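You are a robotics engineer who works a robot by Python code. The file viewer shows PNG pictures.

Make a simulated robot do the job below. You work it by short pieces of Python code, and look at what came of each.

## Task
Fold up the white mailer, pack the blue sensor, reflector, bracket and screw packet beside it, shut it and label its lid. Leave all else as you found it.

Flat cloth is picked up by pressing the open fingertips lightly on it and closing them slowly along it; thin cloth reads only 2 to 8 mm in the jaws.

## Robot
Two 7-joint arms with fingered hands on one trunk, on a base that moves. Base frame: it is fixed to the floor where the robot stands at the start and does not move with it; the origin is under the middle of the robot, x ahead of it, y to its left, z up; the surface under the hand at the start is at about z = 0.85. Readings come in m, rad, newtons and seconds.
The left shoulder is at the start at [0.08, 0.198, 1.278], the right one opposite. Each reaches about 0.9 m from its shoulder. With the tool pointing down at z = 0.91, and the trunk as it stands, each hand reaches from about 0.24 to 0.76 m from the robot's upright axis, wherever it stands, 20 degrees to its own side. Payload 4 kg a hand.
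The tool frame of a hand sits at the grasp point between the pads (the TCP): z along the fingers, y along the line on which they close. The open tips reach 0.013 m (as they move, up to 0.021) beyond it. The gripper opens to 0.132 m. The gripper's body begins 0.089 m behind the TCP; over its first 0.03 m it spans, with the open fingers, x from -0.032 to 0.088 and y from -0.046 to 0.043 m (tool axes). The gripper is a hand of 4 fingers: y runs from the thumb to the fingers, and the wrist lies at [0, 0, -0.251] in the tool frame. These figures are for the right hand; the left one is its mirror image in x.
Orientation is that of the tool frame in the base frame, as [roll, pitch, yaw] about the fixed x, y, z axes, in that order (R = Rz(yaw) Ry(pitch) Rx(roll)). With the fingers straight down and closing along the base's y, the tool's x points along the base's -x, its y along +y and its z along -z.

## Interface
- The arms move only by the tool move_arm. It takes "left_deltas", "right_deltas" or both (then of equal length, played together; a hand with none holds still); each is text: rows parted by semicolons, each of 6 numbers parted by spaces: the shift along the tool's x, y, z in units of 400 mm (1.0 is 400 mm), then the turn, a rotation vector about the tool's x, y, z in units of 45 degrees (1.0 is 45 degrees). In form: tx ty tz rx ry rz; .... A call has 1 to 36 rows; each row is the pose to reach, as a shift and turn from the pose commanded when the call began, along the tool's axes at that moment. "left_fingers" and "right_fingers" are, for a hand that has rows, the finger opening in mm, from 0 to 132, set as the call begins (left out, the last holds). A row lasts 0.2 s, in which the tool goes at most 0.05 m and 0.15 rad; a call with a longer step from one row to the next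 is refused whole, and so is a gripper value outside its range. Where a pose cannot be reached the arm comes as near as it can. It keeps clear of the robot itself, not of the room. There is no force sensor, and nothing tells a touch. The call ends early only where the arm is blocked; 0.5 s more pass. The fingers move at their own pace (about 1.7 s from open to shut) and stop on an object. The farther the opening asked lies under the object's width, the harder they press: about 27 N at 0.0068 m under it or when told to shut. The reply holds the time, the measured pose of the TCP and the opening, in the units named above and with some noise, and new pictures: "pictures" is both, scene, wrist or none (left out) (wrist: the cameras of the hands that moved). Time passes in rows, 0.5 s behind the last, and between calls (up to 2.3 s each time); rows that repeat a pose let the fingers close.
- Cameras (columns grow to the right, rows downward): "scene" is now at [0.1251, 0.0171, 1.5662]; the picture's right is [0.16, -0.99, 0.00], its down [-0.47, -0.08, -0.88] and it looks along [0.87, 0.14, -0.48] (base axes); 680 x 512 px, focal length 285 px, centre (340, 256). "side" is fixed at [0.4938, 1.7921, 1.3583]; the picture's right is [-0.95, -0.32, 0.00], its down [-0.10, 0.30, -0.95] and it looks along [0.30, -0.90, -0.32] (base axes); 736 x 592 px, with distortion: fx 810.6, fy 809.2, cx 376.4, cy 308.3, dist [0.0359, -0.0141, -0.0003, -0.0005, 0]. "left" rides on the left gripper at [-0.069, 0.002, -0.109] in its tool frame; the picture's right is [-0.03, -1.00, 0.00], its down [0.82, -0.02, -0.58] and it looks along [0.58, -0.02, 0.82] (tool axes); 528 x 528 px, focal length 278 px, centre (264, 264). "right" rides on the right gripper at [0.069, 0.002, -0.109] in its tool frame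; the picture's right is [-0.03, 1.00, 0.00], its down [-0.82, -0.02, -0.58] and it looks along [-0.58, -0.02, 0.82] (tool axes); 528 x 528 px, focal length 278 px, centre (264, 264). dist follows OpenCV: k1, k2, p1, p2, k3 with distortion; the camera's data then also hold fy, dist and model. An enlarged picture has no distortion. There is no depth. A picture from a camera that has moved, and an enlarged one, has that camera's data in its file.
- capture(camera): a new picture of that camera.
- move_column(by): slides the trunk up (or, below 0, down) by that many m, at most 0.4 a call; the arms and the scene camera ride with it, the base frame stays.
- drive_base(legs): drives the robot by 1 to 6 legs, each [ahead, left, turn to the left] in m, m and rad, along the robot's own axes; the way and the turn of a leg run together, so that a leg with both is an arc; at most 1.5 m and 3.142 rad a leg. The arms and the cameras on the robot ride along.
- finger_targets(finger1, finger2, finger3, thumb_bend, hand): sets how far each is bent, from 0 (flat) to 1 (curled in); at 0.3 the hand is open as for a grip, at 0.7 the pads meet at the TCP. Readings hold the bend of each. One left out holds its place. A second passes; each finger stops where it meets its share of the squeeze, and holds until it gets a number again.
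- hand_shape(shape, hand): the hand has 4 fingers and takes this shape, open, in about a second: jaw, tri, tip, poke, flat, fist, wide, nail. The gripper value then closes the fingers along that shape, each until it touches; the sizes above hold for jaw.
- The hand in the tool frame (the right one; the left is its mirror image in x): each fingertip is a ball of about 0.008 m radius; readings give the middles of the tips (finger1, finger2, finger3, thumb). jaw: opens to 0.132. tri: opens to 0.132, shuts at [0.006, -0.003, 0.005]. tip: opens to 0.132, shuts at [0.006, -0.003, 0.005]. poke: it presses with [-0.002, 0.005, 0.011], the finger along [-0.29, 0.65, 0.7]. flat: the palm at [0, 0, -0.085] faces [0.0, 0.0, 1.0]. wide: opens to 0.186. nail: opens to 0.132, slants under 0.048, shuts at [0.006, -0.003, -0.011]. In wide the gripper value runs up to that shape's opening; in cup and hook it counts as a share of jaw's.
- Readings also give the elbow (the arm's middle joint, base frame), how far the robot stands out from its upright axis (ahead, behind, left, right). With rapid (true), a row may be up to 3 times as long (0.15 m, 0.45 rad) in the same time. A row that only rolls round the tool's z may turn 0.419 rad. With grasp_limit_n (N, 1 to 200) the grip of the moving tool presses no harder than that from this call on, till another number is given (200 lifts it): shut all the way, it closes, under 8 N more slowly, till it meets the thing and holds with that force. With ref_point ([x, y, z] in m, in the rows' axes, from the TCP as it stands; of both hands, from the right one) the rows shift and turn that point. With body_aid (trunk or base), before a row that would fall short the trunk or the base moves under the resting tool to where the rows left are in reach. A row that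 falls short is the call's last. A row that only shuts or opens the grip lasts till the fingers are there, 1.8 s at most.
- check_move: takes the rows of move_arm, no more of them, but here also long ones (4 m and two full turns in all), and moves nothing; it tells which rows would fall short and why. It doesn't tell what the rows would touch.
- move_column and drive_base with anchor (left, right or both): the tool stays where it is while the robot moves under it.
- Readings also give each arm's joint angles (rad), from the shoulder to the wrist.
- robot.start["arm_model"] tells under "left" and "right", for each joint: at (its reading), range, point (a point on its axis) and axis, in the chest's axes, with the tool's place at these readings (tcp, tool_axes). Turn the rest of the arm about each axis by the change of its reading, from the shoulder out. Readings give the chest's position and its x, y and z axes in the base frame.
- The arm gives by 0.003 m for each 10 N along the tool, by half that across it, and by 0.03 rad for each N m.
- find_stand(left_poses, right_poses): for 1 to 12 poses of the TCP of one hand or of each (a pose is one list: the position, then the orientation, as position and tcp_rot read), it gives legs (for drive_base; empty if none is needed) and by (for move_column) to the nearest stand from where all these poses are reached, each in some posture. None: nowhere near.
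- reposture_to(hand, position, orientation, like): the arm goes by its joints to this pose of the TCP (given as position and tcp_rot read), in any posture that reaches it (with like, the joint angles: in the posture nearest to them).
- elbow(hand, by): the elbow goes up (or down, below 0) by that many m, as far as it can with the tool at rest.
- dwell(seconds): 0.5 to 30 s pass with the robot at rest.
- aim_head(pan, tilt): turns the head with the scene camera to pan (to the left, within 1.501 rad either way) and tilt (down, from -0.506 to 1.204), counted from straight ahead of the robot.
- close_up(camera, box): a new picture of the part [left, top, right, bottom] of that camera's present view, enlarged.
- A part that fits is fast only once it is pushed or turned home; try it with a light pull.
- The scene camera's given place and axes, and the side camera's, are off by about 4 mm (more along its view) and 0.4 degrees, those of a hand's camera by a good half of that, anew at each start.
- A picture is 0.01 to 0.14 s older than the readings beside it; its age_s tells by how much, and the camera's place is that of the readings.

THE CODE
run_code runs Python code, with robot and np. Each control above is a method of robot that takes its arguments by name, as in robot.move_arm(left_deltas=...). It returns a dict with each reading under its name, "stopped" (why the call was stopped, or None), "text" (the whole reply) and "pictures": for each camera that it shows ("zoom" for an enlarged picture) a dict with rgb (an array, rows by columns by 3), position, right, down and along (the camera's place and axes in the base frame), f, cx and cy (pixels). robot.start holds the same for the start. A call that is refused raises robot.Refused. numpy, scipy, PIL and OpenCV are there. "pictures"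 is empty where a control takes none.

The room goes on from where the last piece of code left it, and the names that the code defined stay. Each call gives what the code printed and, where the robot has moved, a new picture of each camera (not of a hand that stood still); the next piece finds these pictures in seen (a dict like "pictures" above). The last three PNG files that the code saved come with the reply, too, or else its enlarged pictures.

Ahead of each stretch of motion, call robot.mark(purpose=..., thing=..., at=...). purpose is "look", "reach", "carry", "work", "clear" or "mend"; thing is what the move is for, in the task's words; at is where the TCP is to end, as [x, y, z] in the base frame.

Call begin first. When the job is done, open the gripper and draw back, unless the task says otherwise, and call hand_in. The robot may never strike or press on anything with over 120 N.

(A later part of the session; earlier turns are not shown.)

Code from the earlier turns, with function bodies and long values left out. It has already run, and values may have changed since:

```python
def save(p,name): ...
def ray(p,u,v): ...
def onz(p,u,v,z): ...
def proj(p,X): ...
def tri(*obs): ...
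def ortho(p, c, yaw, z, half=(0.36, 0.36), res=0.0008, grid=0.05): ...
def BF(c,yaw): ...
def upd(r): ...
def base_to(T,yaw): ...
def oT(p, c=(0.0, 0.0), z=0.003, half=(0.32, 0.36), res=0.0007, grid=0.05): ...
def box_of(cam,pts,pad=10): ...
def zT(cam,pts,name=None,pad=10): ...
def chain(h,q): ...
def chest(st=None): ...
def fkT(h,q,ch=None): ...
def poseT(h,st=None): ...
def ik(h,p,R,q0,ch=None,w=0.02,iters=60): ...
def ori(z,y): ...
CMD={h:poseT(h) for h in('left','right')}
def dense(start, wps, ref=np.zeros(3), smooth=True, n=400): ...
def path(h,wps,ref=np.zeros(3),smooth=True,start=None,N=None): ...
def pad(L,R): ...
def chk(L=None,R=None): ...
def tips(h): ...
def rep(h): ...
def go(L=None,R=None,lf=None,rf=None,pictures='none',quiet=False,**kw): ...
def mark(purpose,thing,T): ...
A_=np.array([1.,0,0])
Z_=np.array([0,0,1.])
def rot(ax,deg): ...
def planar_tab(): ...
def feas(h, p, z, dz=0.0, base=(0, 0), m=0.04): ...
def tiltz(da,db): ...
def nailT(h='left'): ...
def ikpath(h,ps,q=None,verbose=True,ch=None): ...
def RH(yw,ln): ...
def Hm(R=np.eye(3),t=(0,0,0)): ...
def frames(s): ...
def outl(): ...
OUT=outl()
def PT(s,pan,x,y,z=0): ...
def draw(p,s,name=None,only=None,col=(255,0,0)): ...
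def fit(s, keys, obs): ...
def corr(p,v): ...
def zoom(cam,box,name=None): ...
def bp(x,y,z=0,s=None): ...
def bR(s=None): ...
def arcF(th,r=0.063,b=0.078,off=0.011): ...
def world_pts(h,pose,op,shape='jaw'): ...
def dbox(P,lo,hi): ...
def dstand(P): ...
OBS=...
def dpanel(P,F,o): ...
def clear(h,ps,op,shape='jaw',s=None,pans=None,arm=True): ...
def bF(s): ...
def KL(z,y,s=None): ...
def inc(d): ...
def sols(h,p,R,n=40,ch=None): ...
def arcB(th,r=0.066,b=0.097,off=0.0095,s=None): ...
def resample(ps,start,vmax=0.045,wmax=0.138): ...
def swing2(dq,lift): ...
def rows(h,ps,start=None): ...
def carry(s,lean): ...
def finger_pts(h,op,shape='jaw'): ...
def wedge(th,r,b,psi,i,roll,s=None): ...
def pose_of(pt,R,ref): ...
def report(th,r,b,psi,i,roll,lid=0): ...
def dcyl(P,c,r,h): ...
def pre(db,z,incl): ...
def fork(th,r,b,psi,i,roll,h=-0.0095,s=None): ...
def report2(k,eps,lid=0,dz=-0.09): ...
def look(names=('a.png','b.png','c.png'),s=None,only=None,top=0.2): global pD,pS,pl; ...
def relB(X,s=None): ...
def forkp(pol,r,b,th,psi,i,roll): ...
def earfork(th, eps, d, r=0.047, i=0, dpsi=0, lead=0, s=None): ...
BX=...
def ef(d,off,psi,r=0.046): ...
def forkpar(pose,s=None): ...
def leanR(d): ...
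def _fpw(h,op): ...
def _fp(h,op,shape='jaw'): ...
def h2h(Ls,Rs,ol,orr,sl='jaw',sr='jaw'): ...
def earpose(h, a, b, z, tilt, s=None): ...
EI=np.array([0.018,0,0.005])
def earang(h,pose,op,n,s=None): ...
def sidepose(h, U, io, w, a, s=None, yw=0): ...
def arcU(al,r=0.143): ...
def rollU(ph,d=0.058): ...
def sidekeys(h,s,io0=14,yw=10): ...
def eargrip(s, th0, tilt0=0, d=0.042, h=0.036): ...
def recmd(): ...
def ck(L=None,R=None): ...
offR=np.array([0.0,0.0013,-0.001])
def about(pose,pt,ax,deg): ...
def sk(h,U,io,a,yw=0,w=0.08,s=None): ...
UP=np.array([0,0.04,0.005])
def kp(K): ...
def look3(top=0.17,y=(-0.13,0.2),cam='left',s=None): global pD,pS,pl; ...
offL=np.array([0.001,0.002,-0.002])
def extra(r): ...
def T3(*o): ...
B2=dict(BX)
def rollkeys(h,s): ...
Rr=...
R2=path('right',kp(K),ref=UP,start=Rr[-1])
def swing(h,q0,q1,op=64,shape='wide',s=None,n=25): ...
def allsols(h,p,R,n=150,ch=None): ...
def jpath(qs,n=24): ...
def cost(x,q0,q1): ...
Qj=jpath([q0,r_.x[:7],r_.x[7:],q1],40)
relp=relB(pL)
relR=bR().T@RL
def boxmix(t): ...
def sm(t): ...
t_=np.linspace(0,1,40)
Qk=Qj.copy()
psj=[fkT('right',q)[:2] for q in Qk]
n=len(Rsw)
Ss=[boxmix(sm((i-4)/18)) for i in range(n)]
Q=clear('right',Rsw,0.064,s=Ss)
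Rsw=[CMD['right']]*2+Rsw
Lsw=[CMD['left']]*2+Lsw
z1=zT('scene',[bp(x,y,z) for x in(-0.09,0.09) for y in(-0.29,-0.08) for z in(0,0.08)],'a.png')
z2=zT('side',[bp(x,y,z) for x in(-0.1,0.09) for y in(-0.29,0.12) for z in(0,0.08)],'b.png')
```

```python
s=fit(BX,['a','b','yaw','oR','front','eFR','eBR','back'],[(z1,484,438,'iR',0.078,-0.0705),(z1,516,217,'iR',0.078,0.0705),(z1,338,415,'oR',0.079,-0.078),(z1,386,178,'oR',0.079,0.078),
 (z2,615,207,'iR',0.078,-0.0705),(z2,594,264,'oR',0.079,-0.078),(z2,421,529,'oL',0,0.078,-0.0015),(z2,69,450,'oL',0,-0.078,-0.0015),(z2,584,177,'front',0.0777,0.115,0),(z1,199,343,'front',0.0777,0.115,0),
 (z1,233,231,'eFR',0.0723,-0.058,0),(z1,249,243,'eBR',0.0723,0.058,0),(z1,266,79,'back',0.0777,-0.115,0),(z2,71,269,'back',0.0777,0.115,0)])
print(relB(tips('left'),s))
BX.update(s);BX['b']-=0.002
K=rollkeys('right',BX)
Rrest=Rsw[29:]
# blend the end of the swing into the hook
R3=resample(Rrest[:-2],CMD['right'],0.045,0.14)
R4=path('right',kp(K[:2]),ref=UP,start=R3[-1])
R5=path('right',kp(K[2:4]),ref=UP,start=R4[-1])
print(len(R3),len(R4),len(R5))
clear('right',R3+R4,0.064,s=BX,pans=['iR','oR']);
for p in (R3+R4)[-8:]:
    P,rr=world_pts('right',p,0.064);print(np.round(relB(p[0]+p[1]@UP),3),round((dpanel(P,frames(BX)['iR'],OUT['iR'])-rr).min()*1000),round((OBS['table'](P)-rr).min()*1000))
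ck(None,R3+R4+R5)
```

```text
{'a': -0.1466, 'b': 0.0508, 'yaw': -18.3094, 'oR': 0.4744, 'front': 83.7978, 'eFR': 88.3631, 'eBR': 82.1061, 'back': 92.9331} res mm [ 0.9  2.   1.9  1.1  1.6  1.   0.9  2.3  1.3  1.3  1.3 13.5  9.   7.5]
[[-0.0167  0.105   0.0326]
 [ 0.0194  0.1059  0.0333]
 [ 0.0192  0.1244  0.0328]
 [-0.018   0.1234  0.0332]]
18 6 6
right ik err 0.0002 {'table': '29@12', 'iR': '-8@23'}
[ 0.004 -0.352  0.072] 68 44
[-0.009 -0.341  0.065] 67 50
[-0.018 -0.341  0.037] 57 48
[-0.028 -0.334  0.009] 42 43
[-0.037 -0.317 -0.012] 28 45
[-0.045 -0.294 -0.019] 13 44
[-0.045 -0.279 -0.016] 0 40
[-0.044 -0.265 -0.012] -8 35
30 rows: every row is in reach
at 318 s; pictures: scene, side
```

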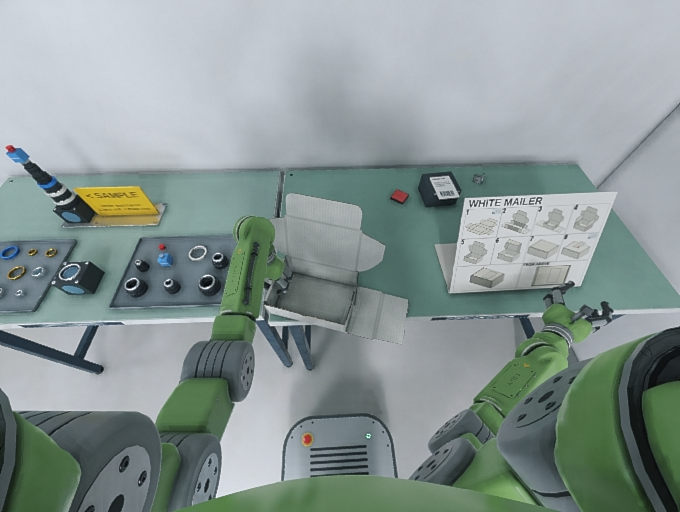

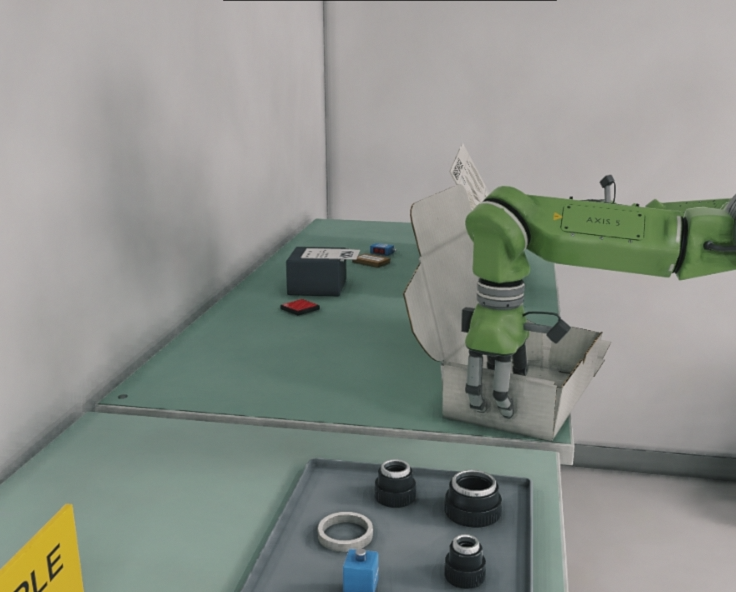

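```python
s=fit(B2,['a','b','yaw','oR','front','eFR'],[(z1,484,438,'iR',0.078,-0.0705),(z1,516,217,'iR',0.078,0.0705),(z1,338,415,'oR',0.079,-0.078),(z1,386,178,'oR',0.079,0.078),
 (z2,615,207,'iR',0.078,-0.0705),(z2,594,264,'oR',0.079,-0.078),(z2,421,529,'oL',0,0.078,-0.0015),(z2,69,450,'oL',0,-0.078,-0.0015),(z2,584,177,'front',0.0777,0.115,0),(z1,199,343,'front',0.0777,0.115,0),
 (z1,233,231,'eFR',0.0723,-0.058,0)])
s=fit(s,['back','eBR'],[(z1,249,243,'eBR',0.0723,0.058,0),(z1,266,82,'eBR',0,0.0745,0)])
print(relB(tips('left'),s))
BX.update(s);BX['b']-=0.002
K=rollkeys('right',BX)
R4=path('right',kp(K[:2]),ref=UP,start=R3[-1]);R5=path('right',kp(K[2:4]),ref=UP,start=R4[-1])
if ck(None,R3+R4+R5):
    mark('work','white mailer: right side wall',R5[-1][0])
    r=go(None,R3+R4+R5)
    BX.update(oR=46);look(top=0.15)
```

```text
{'a': -0.1475, 'b': 0.0513, 'yaw': -17.9301, 'oR': 0.2548, 'front': 84.0376, 'eFR': 88.3619} res mm [1.  1.1 1.6 1.5 0.9 0.8 1.1 0.7 1.5 0.9 1.2]
{'back': 95.3312, 'eBR': 81.8783} res mm [ 9.9 11.7]
[[-0.0149  0.105   0.0326]
 [ 0.0211  0.1056  0.0333]
 [ 0.021   0.1241  0.0328]
 [-0.0162  0.1234  0.0332]]
30 rows: every row is in reach
TEXT ["right joints allow a turn about the tool's z of: [2.793, -2.094]"]
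right at [-0.2492 -0.1771  0.0635] err mm [-0.5782 -2.7259  0.4936] rot err [ 0.0032  0.0008 -0.0055] open 0.0631 
 q [0.707, -0.494, 0.677, 1.237, 1.855, -2.215, -1.054] elbow [-0.5632 -0.1925  0.2556] 
 tips tool [[0.0182, 0.0395, 0.0048], [-0.0176, 0.0394, 0.0046], [-0.0176, -0.0399, 0.0051], [0.0182, -0.0397, 0.005]] 
 tips T [[-257.3, -150.1, 97.0], [-224.5, -164.5, 96.9], [-238.1, -195.8, 25.3], [-271.0, -181.6, 25.6]]
at 325 s; pictures: scene, right, side, a.png, b.png
```

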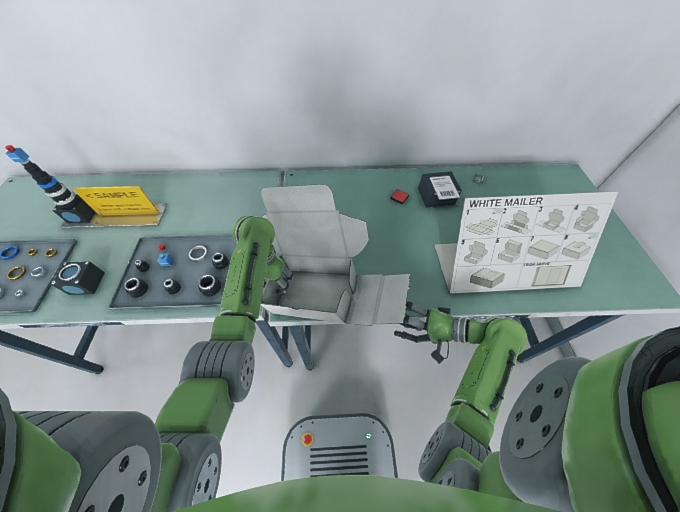

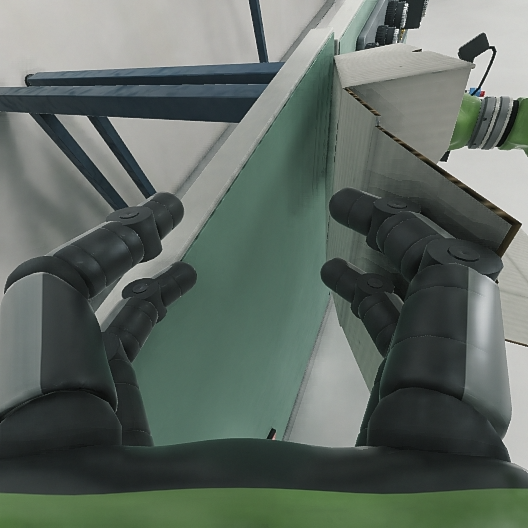

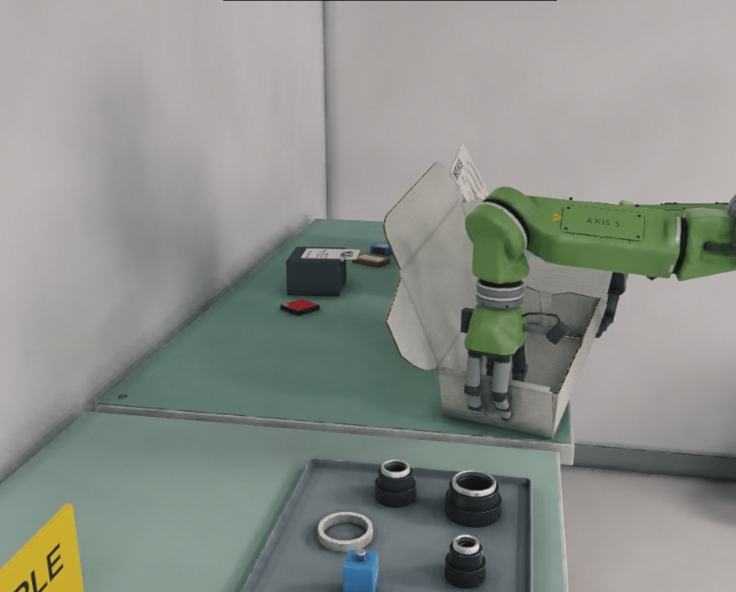

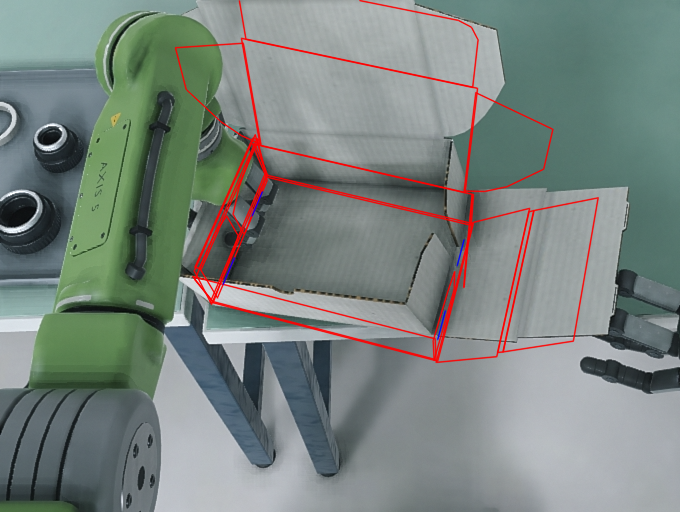

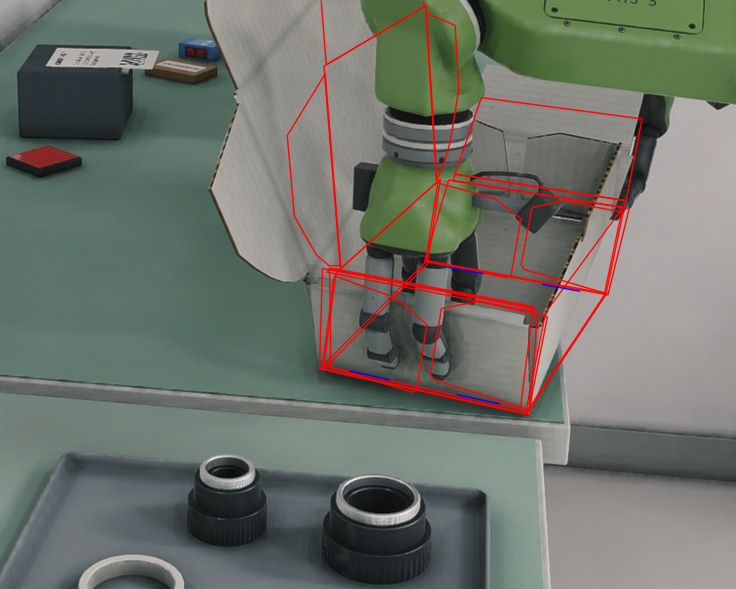

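```python
pr=seen['right']
z1=zT('scene',[bp(x,y,z) for x in(-0.09,0.09) for y in(-0.29,0.13) for z in(0,0.12)],'a.png')
z2=zT('side',[bp(x,y,z) for x in(-0.1,0.09) for y in(-0.25,0.14) for z in(0,0.13)],'b.png')
save(robot.capture(camera='left')['pictures']['left'],'c.png');rep('left')
```

```text
left at [-0.1036  0.1697  0.0349] err mm [-1.1594 -2.2237  6.9   ] rot err [ 0.0012 -0.0014 -0.0012] open 0.0086 
 q [-0.054, -0.012, 0.794, 0.862, 0.667, -2.011, -1.155] elbow [-0.4143  0.1869  0.3036] 
 tips tool [[-0.0178, 0.0187, 0.0009], [0.0175, 0.0191, 0.0004], [0.0183, 0.0004, 0.0027], [-0.0186, -0.0001, 0.0033]] 
 tips T [[-126.2, 157.3, 34.0], [-92.7, 146.2, 34.5], [-86.3, 163.8, 32.2], [-121.3, 175.5, 31.6]]
at 325 s; pictures: a.png, b.png, c.png
```

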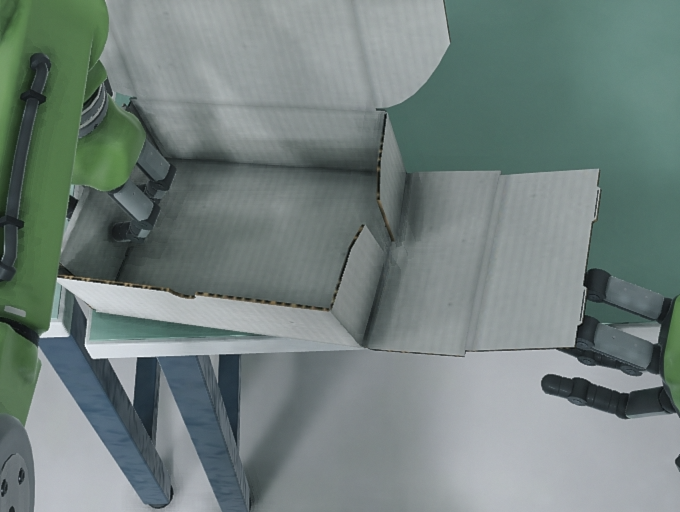

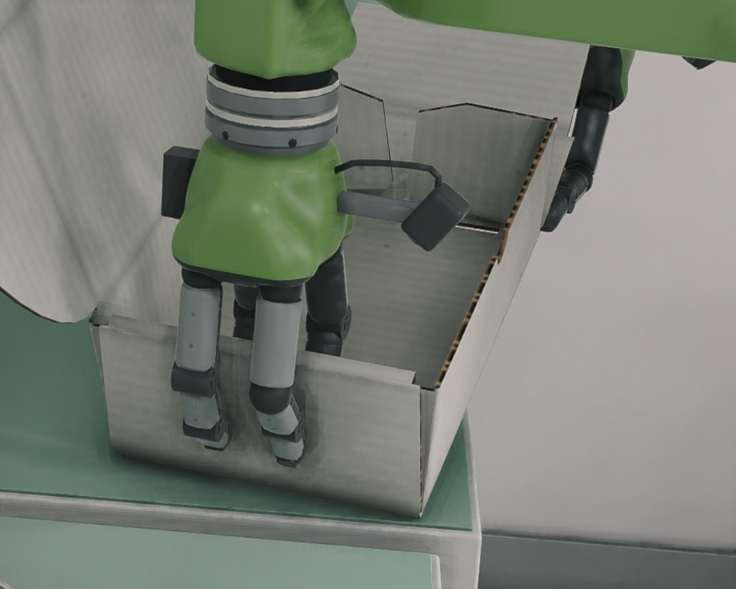

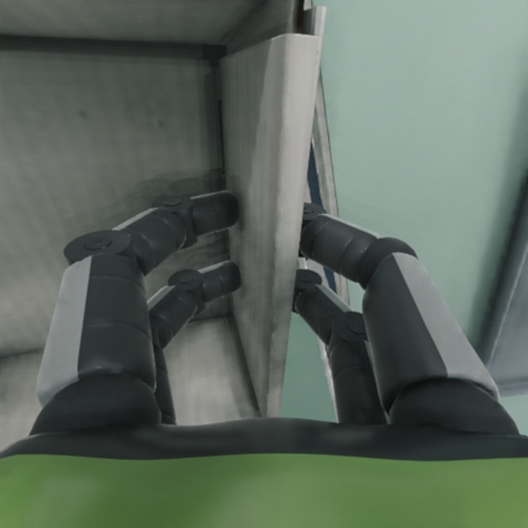

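```python
s=dict(BX);s.update(roll=-15,z=0.03,oR=10,back=87)
s=fit(s,['a','b','z','yaw','roll','oR','front','iR'],[(z1,577,346,'iR',0.078,-0.0705),(z1,599,169,'iR',0.078,0.0705),(z1,464,356,'oR',0.079,-0.078),(z1,500,171,'oR',0.079,0.078),(z1,366,348,'oR',0,-0.078),
 (z2,420,516,'oL',0,0.078,-0.0015),(z2,110,447,'oL',0,-0.078,-0.0015),(z2,419,386,'oL',0.079,0.078,-0.0015),(z2,555,119,'front',0.0777,0.115,0),(z1,332,309,'front',0.0777,0.115,0),(z2,573,138,'oR',0.079,-0.078),(pr,520,224,'iR',0.078,-0.0705,-0.0015),(pr,380,125,'oR',0.079,-0.078,-0.0015)])
s=fit(s,['back','eBR','eFR'],[(z1,385,112,'eBR',0,0.0745,0),(z1,377,200,'eBR',0.048,0.071,0),(z2,384,100,'eBR',0.0723,0.058,0),(z1,363,226,'eFR',0.0723,-0.058,0),(z2,421,110,'eFR',0.0723,-0.058,0)])
draw(z1,s,'a.png');zoom('left',[170,20,300,150],'b.png');zoom('left',[180,230,310,360],'c.png')
```

```text
{'a': -0.1451, 'b': 0.0488, 'z': 0.0333, 'yaw': -17.1583, 'roll': -15.6989, 'oR': 8.3993, 'front': 83.6434, 'iR': 8.8281} res mm [1.8 2.9 2.2 2.2 1.8 0.1 1.4 0.9 0.4 0.9 1.7 0.2 8. ]
{'back': 91.5449, 'eBR': 79.5374, 'eFR': 87.6049} res mm [ 7.7 17.7 11.1  2.8  3.9]
at 325 s; pictures: a.png, b.png, c.png
```

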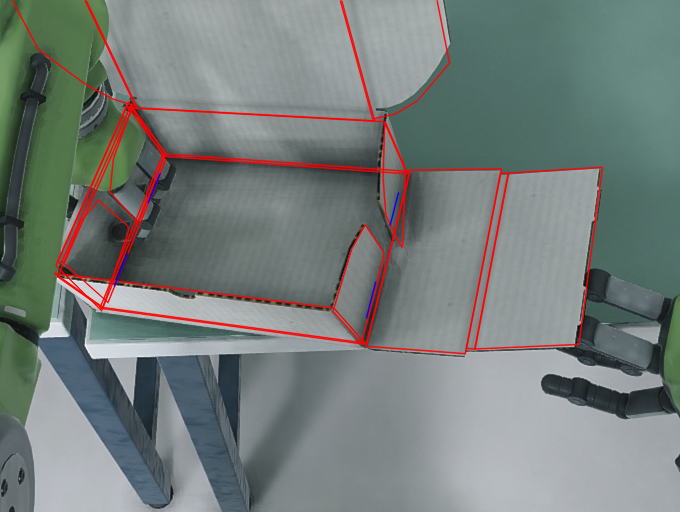

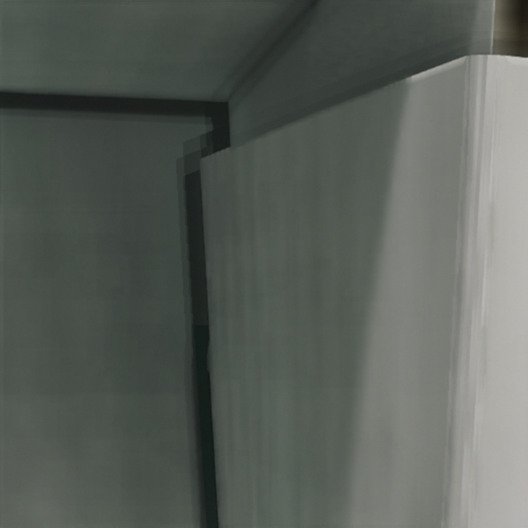

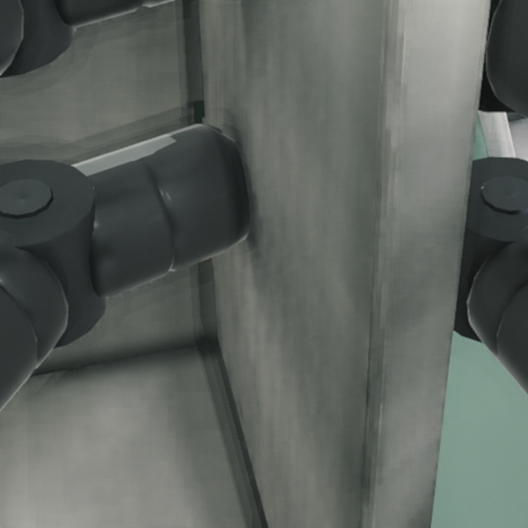

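```python
St=dict(s);St['back']=87
# where the box comes to lie when it pivots on its left bottom edge
e0=PT(St,'base',0,0.117,0);B3=dict(BX);B3.update(yaw=St['yaw'],roll=0,z=0.0015,back=87,oR=40,front=84);c=e0-bR(B3)@[0,0.117,0];B3.update(a=c[0],b=c[1]);print(B3['a'],B3['b'],e0)
pL,RL=CMD['left'];print(relB(pL,B3),relB(poseT('left')[0],B3))
Rn=rot(bR(B3)@A_,3)@RL;print('y axis',Rn[:,1])
tipy=np.array([0,0.078,0.004])
pend=bp(0.002,0.034,0.011-0.006,B3)-Rn@tipy+offL
pup=np.r_[pend[:2],pL[2]+0.016]
L=[(pL+Z_*z,RL) for z in(0.003,0.006,0.008)];L+=path('left',[(pup,Rn,0.006)],start=L[-1],N=4);L+=path('left',[(pend,Rn,0.006)],start=L[-1],N=7)
print(relB(pend,B3));clear('left',L[-1:],0.14,s=B3)
if ck(L):
    mark('mend','white mailer: hold its floor down',pend)
    r=go(L,lf=140);BX.update(B3);look3(top=0.15,y=(-0.25,0.15),s=BX)
```

```text
-0.1463837783911373 0.044628003672958716 [-0.1119  0.1564  0.0017]
[0.0045 0.1346 0.028 ] [0.004  0.1321 0.0349]
y axis [-0.3027 -0.9517 -0.0523]
[0.003  0.1139 0.0111]
left ik err 0.0001 {'table': '-3@0', 'base': '-6@0', 'front': '27@0', 'eFL': '24@0', 'eBL': '23@0', 'oL': '16@0', 'gL': '14@0', 'iL': '15@0'}
14 rows: every row is in reach
TEXT ["left joints allow a turn about the tool's z of: [1.92, -4.189]"]
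left at [-0.1094  0.1504  0.0183] err mm [ 0.4903 -2.166   7.2234] rot err [-0.0036 -0.0056 -0.0002] open 0.1529 
 q [-0.127, -0.031, 0.771, 0.873, 0.585, -1.948, -1.117] elbow [-0.4219  0.1771  0.2961] 
 tips tool [[-0.0176, 0.0857, -0.0032], [0.0181, 0.0852, -0.0031], [0.0178, -0.0767, 0.0028], [-0.0189, -0.0763, 0.002]] 
 tips T [[-152.2, 74.0, 17.1], [-118.0, 63.7, 17.2], [-69.2, 218.1, 19.5], [-104.3, 228.8, 20.0]]
at 328 s; pictures: scene, left, side, a.png, b.png, c.png
```

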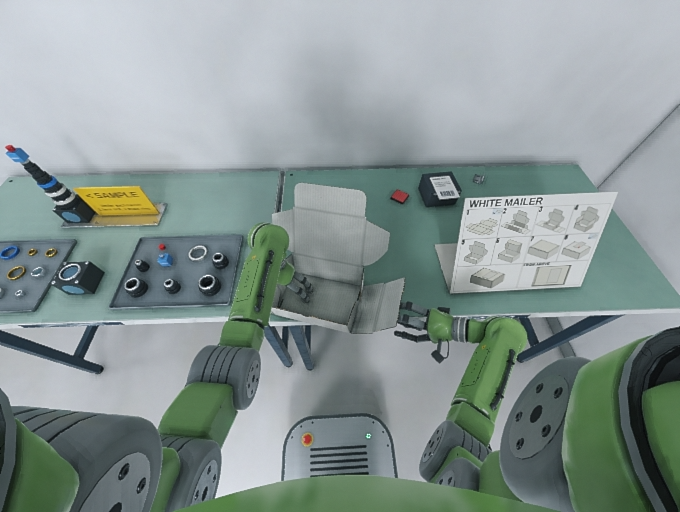

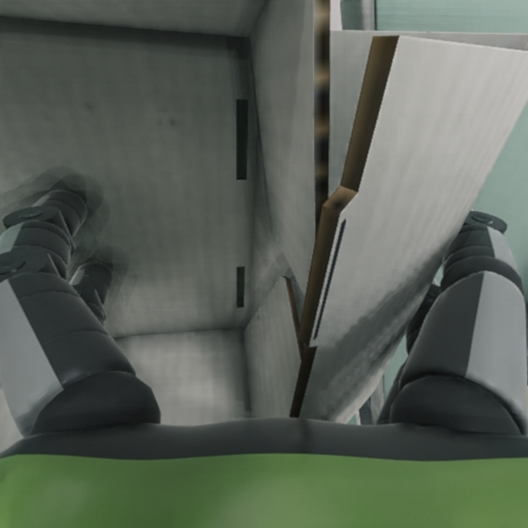

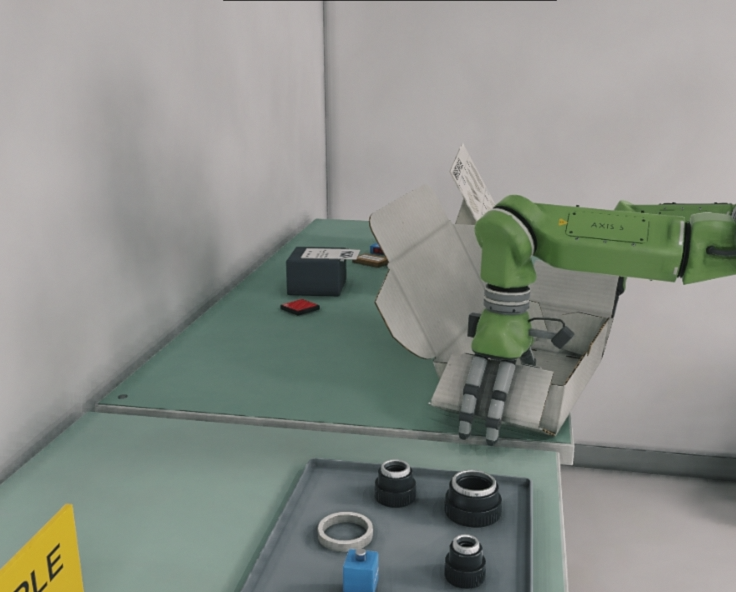

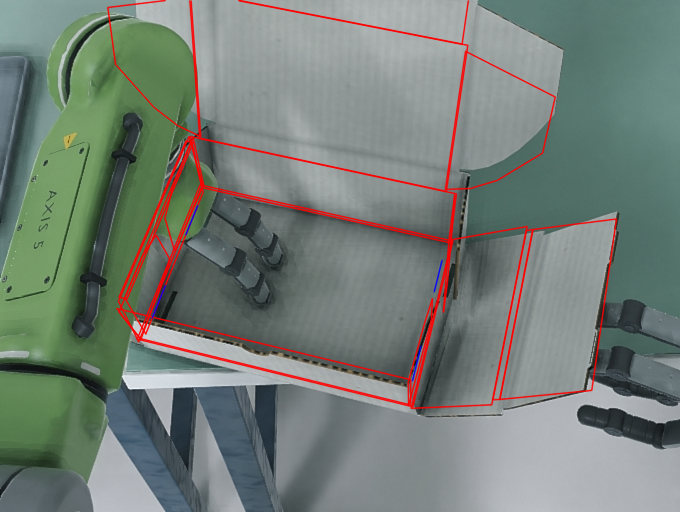

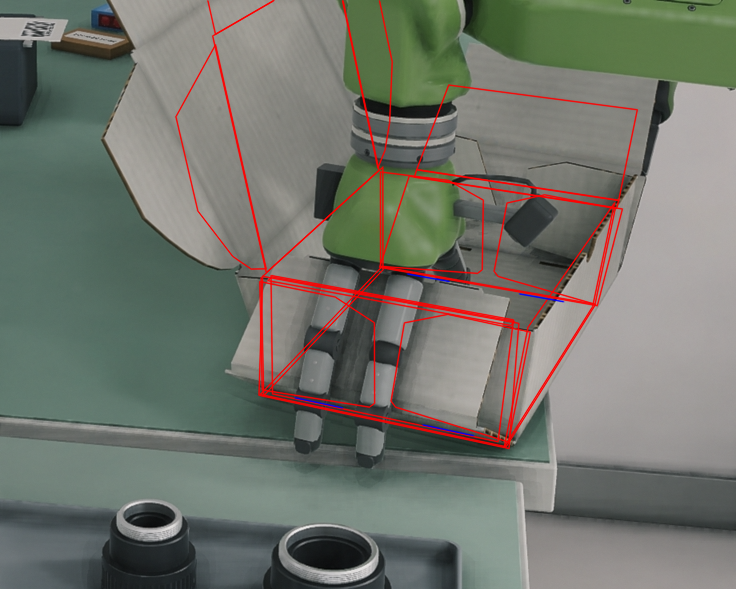

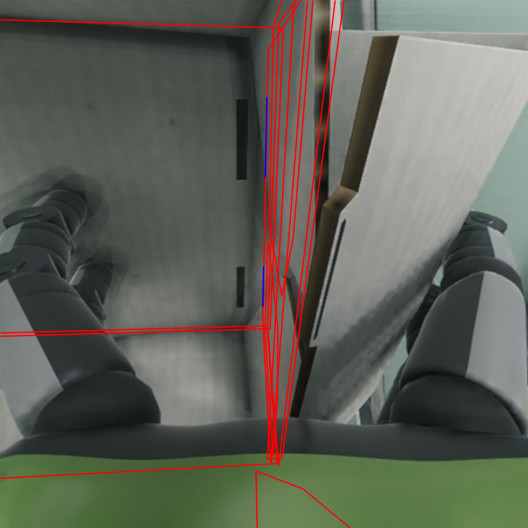

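```python
z1=zoom('left',[250,170,430,350],'a.png')
z2=zoom('left',[190,80,310,200],'b.png')
z3=zT('side',[bp(x,y,z) for x in(-0.1,0.11) for y in(0.1,0.2) for z in(0,0.1)],'c.png')
```

```text
at 328 s; pictures: a.png, b.png, c.png
```

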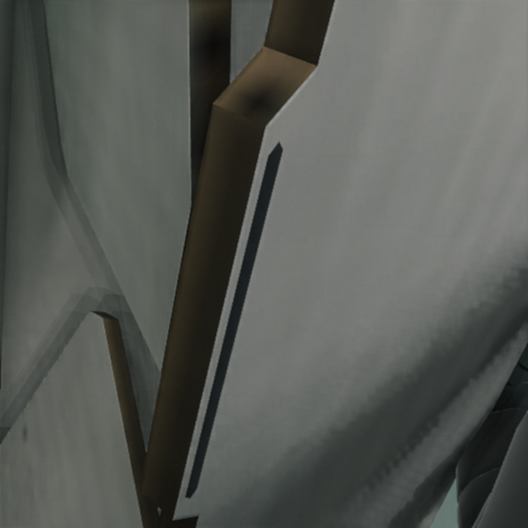

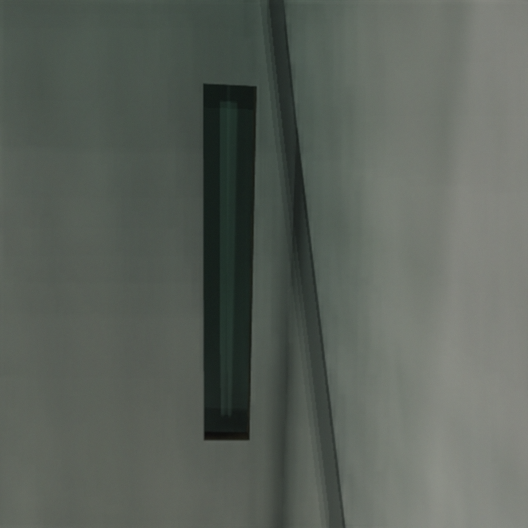

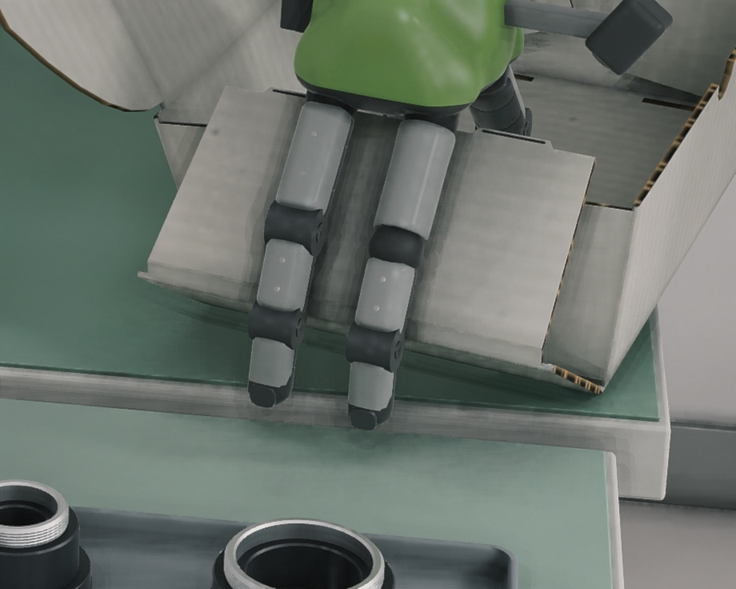

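```python
pl=robot.capture(camera='left')['pictures']['left']
y1=zT('scene',[bp(x,y,z) for x in(-0.09,0.25) for y in(-0.25,0.17) for z in(0,0.2)],'a.png')
y2=zT('side',[bp(x,y,z) for x in(-0.1,0.3) for y in(-0.25,0.19) for z in(0,0.24)],'b.png')
save(pl,'c.png')
```

```text
at 328 s; pictures: a.png, b.png, c.png
```

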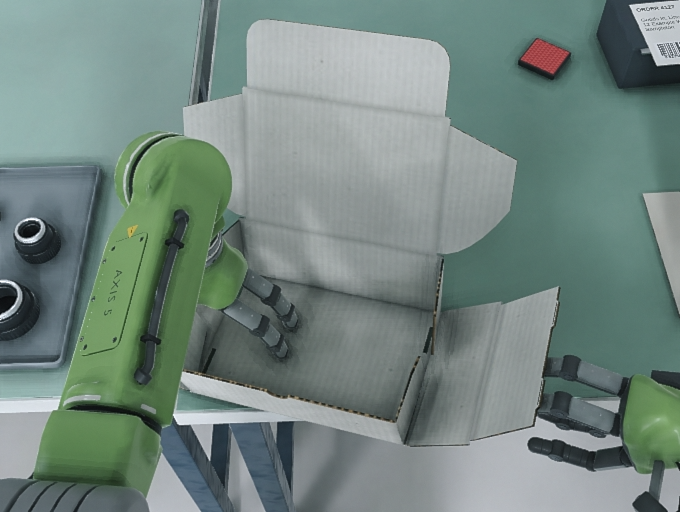

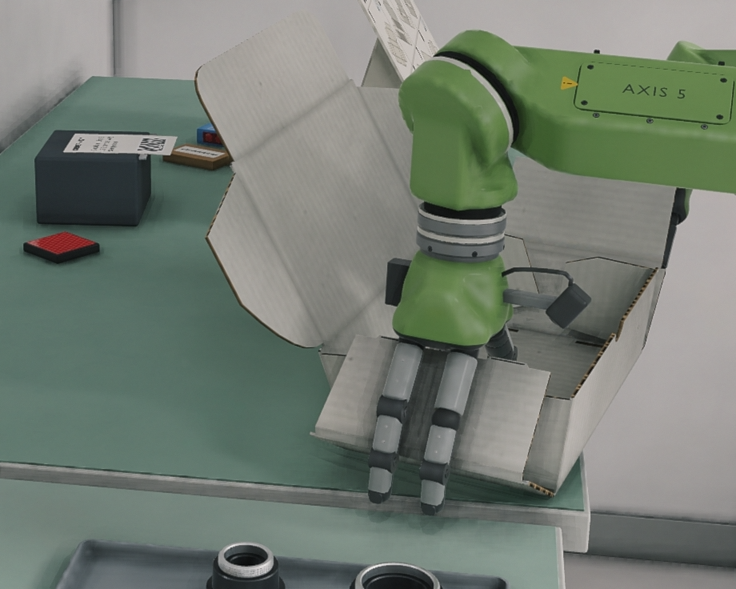

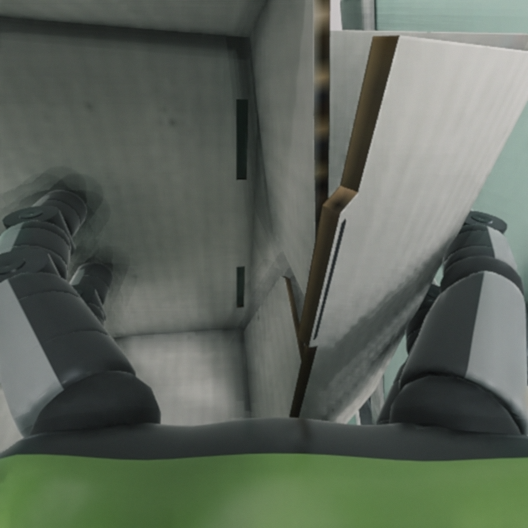

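```python
s=dict(BX);s.update(back=70,lid=-15,oL=35,gL=50,iL=50,oR=30,gR=10,iR=10,roll=-2,z=0.005)
obs=[(y1,535,427,'iR',0.078,-0.0705),(y1,558,287,'iR',0.078,0.0705),(y1,468,445,'oR',0.079,-0.078),(y1,500,302,'oR',0.079,0.078),(y1,407,445,'oR',0,-0.078),(y1,397,421,'front',0.0777,0.115,0),(y1,184,372,'front',0.0777,-0.115,0),
 (y1,444,257,'back',0.0777,-0.115,0),(y1,449,119,'lid',0.1487,-0.1065),(y1,243,87,'lid',0.1487,0.1065),
 (y2,553,494,'oL',0,0.078,0),(y2,311,433,'oL',0.079,-0.078,0),(y2,550,372,'iL',0.078,0.0705,-0.0015),(y2,356,335,'iL',0.078,-0.0705,-0.0015),(y2,319,349,'back',0.0777,0.115,0),(y2,233,171,'lid',0.1487,0.1065,0),(y2,570,400,'front',0.0777,-0.115,0),(y2,657,269,'front',0.0777,0.115,0),(y2,523,478,'iL',0,0.074,-0.0015),
 (pl,399,37,'iL',0.078,0.0705,-0.0015),(pl,242,99,'base',-0.056,0.1118),(pl,241,180,'base',-0.025,0.1118),(pl,241,267,'base',0.025,0.1118),(pl,241,308,'base',0.056,0.1118)]
s=fit(s,['a','b','z','yaw','roll','oR','iR','front','back','lid','oL','iL'],obs)
draw(y1,s,'a.png');draw(y2,s,'b.png');draw(pl,s,'c.png');print(relB(tips('left'),s),relB(tips('right'),s))
```

```text
{'a': -0.1543, 'b': 0.034, 'z': 0.0096, 'yaw': -19.2064, 'roll': -5.1178, 'oR': 35.1455, 'iR': 4.6868, 'front': 82.9442, 'back': 72.8443, 'lid': -11.3408, 'oL': 34.6796, 'iL': 60.9022} res mm [ 3.1  3.1  2.6  2.8  2.3  0.9 14.5  0.9  2.8  3.8  1.8  3.3  1.7  1.9  2.5  3.3  0.9  2.2  2.8  3.6  2.7  3.1  2.5  3.1]
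[[-0.0111  0.0385  0.0171]
 [ 0.0245  0.04    0.0172]
 [ 0.0198  0.2019  0.0195]
 [-0.0168  0.2005  0.02  ]] [[-0.0375 -0.2075  0.0957]
 [-0.0015 -0.21    0.0964]
 [-0.0037 -0.2441  0.0249]
 [-0.0394 -0.2418  0.0251]]
at 328 s; pictures: a.png, b.png, c.png
```

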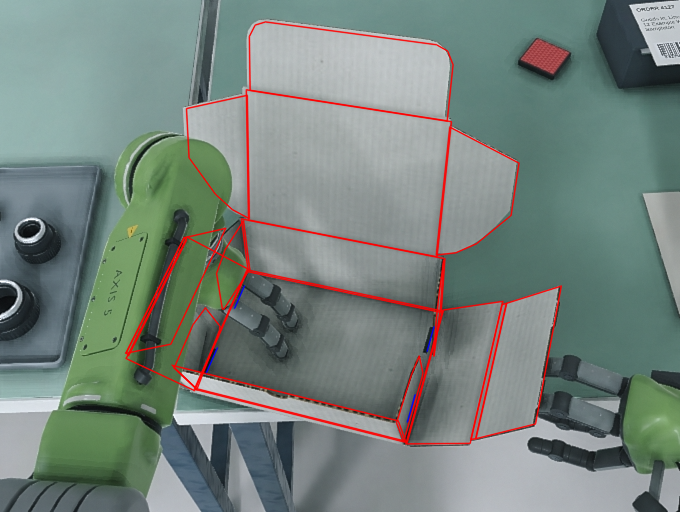

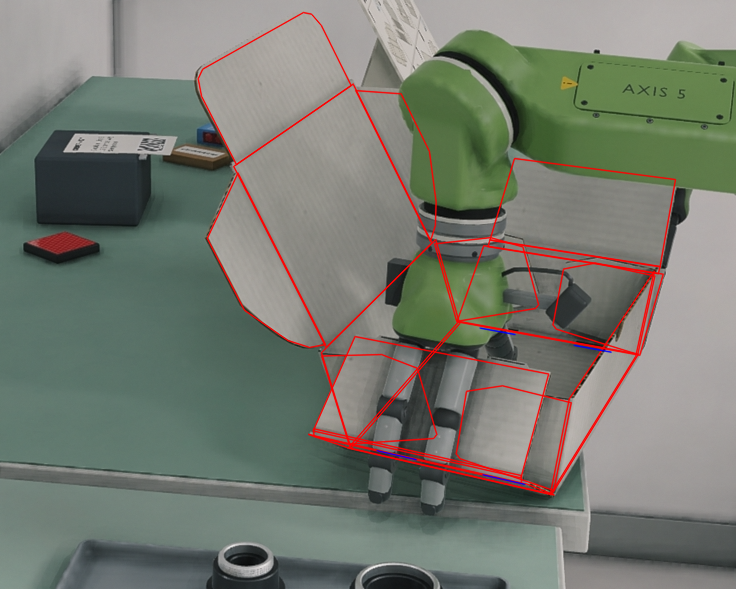

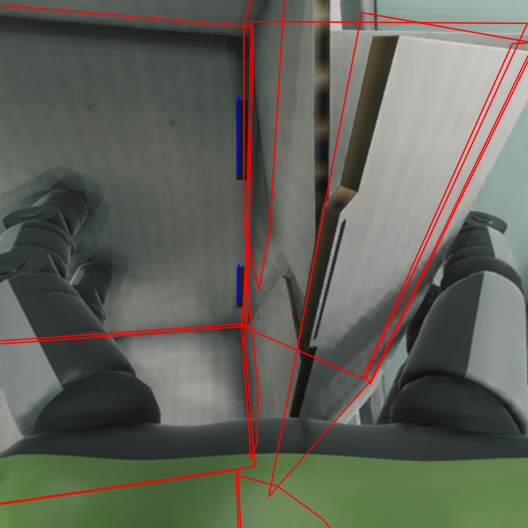

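```python
Sj=dict(s)
print(EI)
print(np.round(finger_pts('right',0.0,'jaw'),3)[:12],np.round(finger_pts('right',0.0,'jaw'),3)[48:])
```

```text
[0.018 0.    0.005]
[[ 0.018  0.032 -0.078  0.011]
 [ 0.018 -0.032 -0.078  0.011]
 [-0.018  0.032 -0.078  0.011]
 [-0.018 -0.032 -0.078  0.011]
 [ 0.018  0.035 -0.069  0.011]
 [ 0.018 -0.035 -0.069  0.011]
 [-0.018  0.035 -0.069  0.011]
 [-0.018 -0.035 -0.069  0.011]
 [ 0.018  0.038 -0.059  0.011]
 [ 0.018 -0.038 -0.059  0.011]
 [-0.018  0.038 -0.059  0.011]
 [-0.018 -0.038 -0.059  0.011]] [[-0.02  -0.031 -0.1    0.015]
 [-0.018 -0.025 -0.122  0.015]
 [-0.02   0.    -0.1    0.015]
 [-0.018  0.    -0.122  0.015]
 [-0.02   0.031 -0.1    0.015]
 [-0.018  0.025 -0.122  0.015]
 [ 0.02  -0.031 -0.1    0.015]
 [ 0.018 -0.025 -0.122  0.015]
 [ 0.02   0.    -0.1    0.015]
 [ 0.018  0.    -0.122  0.015]
 [ 0.02   0.031 -0.1    0.015]
 [ 0.018  0.025 -0.122  0.015]
 [ 0.     0.    -0.14   0.034]
 [ 0.     0.    -0.17   0.034]
 [ 0.     0.    -0.2    0.034]
 [ 0.     0.    -0.251  0.058]
 [ 0.071  0.    -0.111  0.019]
 [ 0.045  0.    -0.115  0.008]
 [-0.038  0.    -0.107  0.012]
 [-0.038  0.    -0.127  0.012]]
at 328 s; pictures: none, as the robot has not moved
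```

```python
B4=dict(Sj);e0=PT(Sj,'base',0,0.117,0);B4.update(roll=0,z=0.0015,oR=20,gR=3,iR=3,oL=48,gL=52,iL=53,eBL=82,eFL=82,eFR=86,eBR=82);BX.update(B4)
pre=eargrip(B4,87,-24,d=0.042,h=0.045);pre_up=(pre[0]-0.075*pre[1][:,2]+offR,pre[1]);print(relB(pre[0]),relB(pre_up[0]))
def tcpk(h,b,z,io,a,yw=0,s=None):
    s=s or BX;g=1 if h=='left' else -1;R=sidepose(h,(0,0),io,0,a,s,yw)[1];return bp(a,g*b,z,s)+(offL if h=='left' else offR),R
print(relB(CMD['right'][0]))
Rr=path('right',[(*tcpk('right',0.305,0.088,30,-0.02,3),0.025),(*tcpk('right',0.285,0.15,50,-0.012),0.04),(*tcpk('right',0.19,0.155,75,0.01),0.04),(*pre_up,0.03)])
TH=np.array([0,-0.078,0.004]);pL,RL=CMD['left'];th0=relB(pL+RL@TH);print(th0)
def lowk(b,z,io,a=0.0,ref=TH):
    R=sidepose('left',(0,0),io,0,a)[1];return bp(a,b,z)+offL,R
Ll=[CMD['left']]*4+path('left',[(*lowk(0.203,0.028,85),0.012),(*lowk(0.2,0.033,62),0.02),(*lowk(0.19,0.035,38),0.02)],ref=TH)
print(len(Rr),len(Ll))
Q=clear('right',Rr,0.04,s=B4);print(Q[-1].round(2));Q=clear('left',Ll,0.14,s=B4);print(Q[[0,-1]].round(2));h2h(Ll,Rr,0.14,0.04)
for p in Ll[4:]:
    P,rr=world_pts('left',p,0.14);F=frames(B4);print({k:round((dpanel(P,F[k],OUT[k])-rr).min()*1000) for k in('iL','oL','eFL','eBL','fL','front')})
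ck(Ll,Rr)
```

```text
[ 0.0495 -0.1211  0.0607] [ 0.0368 -0.1246  0.1336]
[-0.0205 -0.2278  0.063 ]
[0.0008 0.2047 0.0112]
12 12
right ik err 0.0002 {'iR': '11@0'}
[-0.29 -0.27  0.85  1.44  0.83 -2.36 -0.22  0.  ]
left ik err 0.0002 {'table': '-3@0', 'base': '-6@0', 'front': '27@0', 'eFL': '24@0', 'eBL': '18@0', 'oL': '2@0', 'gL': '-3@0', 'iL': '-4@0'}
[[-0.12  0.    0.73  0.84  0.57 -1.92 -1.14  0.  ]
 [ 0.31  0.61  0.46  0.21  1.59 -2.34 -1.35  0.  ]]
hand to hand 152 @ 11
{'iL': -3, 'oL': 13, 'eFL': 34, 'eBL': 32, 'fL': 68, 'front': 45}
{'iL': 3, 'oL': 21, 'eFL': 40, 'eBL': 38, 'fL': 75, 'front': 55}
{'iL': 10, 'oL': 26, 'eFL': 46, 'eBL': 44, 'fL': 79, 'front': 58}
{'iL': 15, 'oL': 29, 'eFL': 51, 'eBL': 50, 'fL': 82, 'front': 61}
{'iL': 22, 'oL': 31, 'eFL': 57, 'eBL': 56, 'fL': 86, 'front': 67}
{'iL': 26, 'oL': 30, 'eFL': 62, 'eBL': 61, 'fL': 89, 'front': 76}
{'iL': 34, 'oL': 28, 'eFL': 63, 'eBL': 63, 'fL': 94, 'front': 85}
{'iL': 32, 'oL': 26, 'eFL': 60, 'eBL': 59, 'fL': 98, 'front': 91}
12 rows: every row is in reach
at 328 s; pictures: scene, side
```

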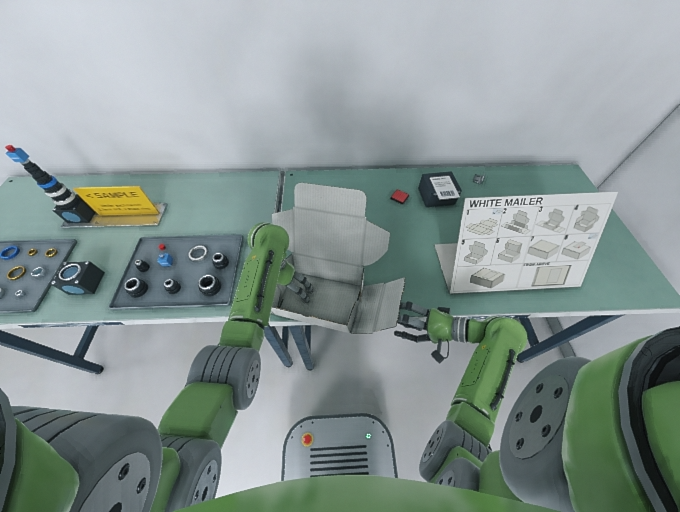

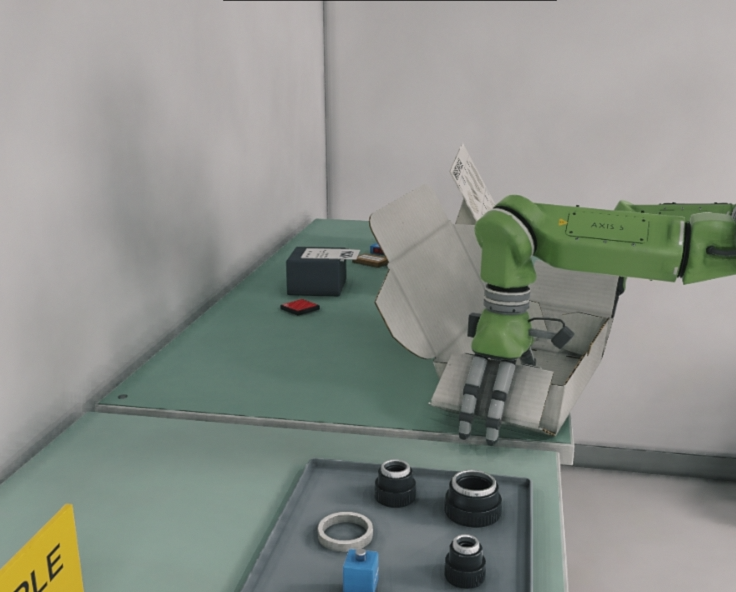

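```python
mark('mend','white mailer: left side wall sprang open',Rr[-1][0])
r=go(Ll,Rr,rf=40)
look3(top=0.14,y=(-0.25,0.2),s=BX);pr=robot.capture(camera='right')['pictures']['right']
```

```text
TEXT ["left joints allow a turn about the tool's z of: [1.92, -4.363]", "right joints allow a turn about the tool's z of: [3.316, -2.967]"]
left at [-0.1072  0.1717  0.0996] err mm [-1.6084 -1.3281  2.6725] rot err [-0.0041  0.0004  0.0022] open 0.1372 
 q [0.312, 0.511, 0.571, 0.241, 1.642, -2.41, -1.272] elbow [-0.3182  0.2721  0.3638] 
 tips tool [[-0.0171, 0.0784, 0.0027], [0.0176, 0.078, 0.003], [0.018, -0.0779, 0.0032], [-0.0182, -0.0784, 0.0026]] 
 tips T [[-139.8, 129.9, 159.9], [-107.0, 118.6, 159.4], [-75.4, 208.5, 36.1], [-109.3, 221.1, 36.0]]
right at [-0.1627 -0.0948  0.1379] err mm [-2.1446  0.961   4.3467] rot err [ 0.0027 -0.0011  0.0016] open 0.0387 
 q [-0.29, -0.323, 0.922, 1.44, 0.846, -2.374, -0.204] elbow [-0.4848 -0.1777  0.2806] 
 tips tool [[0.0183, 0.0284, 0.0053], [-0.018, 0.0281, 0.006], [-0.0179, -0.0287, 0.005], [0.0182, -0.0278, 0.0058]] 
 tips T [[-173.7, -63.2, 130.8], [-138.7, -70.9, 136.3], [-150.2, -126.5, 134.8], [-184.7, -118.3, 127.9]]
at 331 s; pictures: scene, right, left, side, a.png, b.png, c.png
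```

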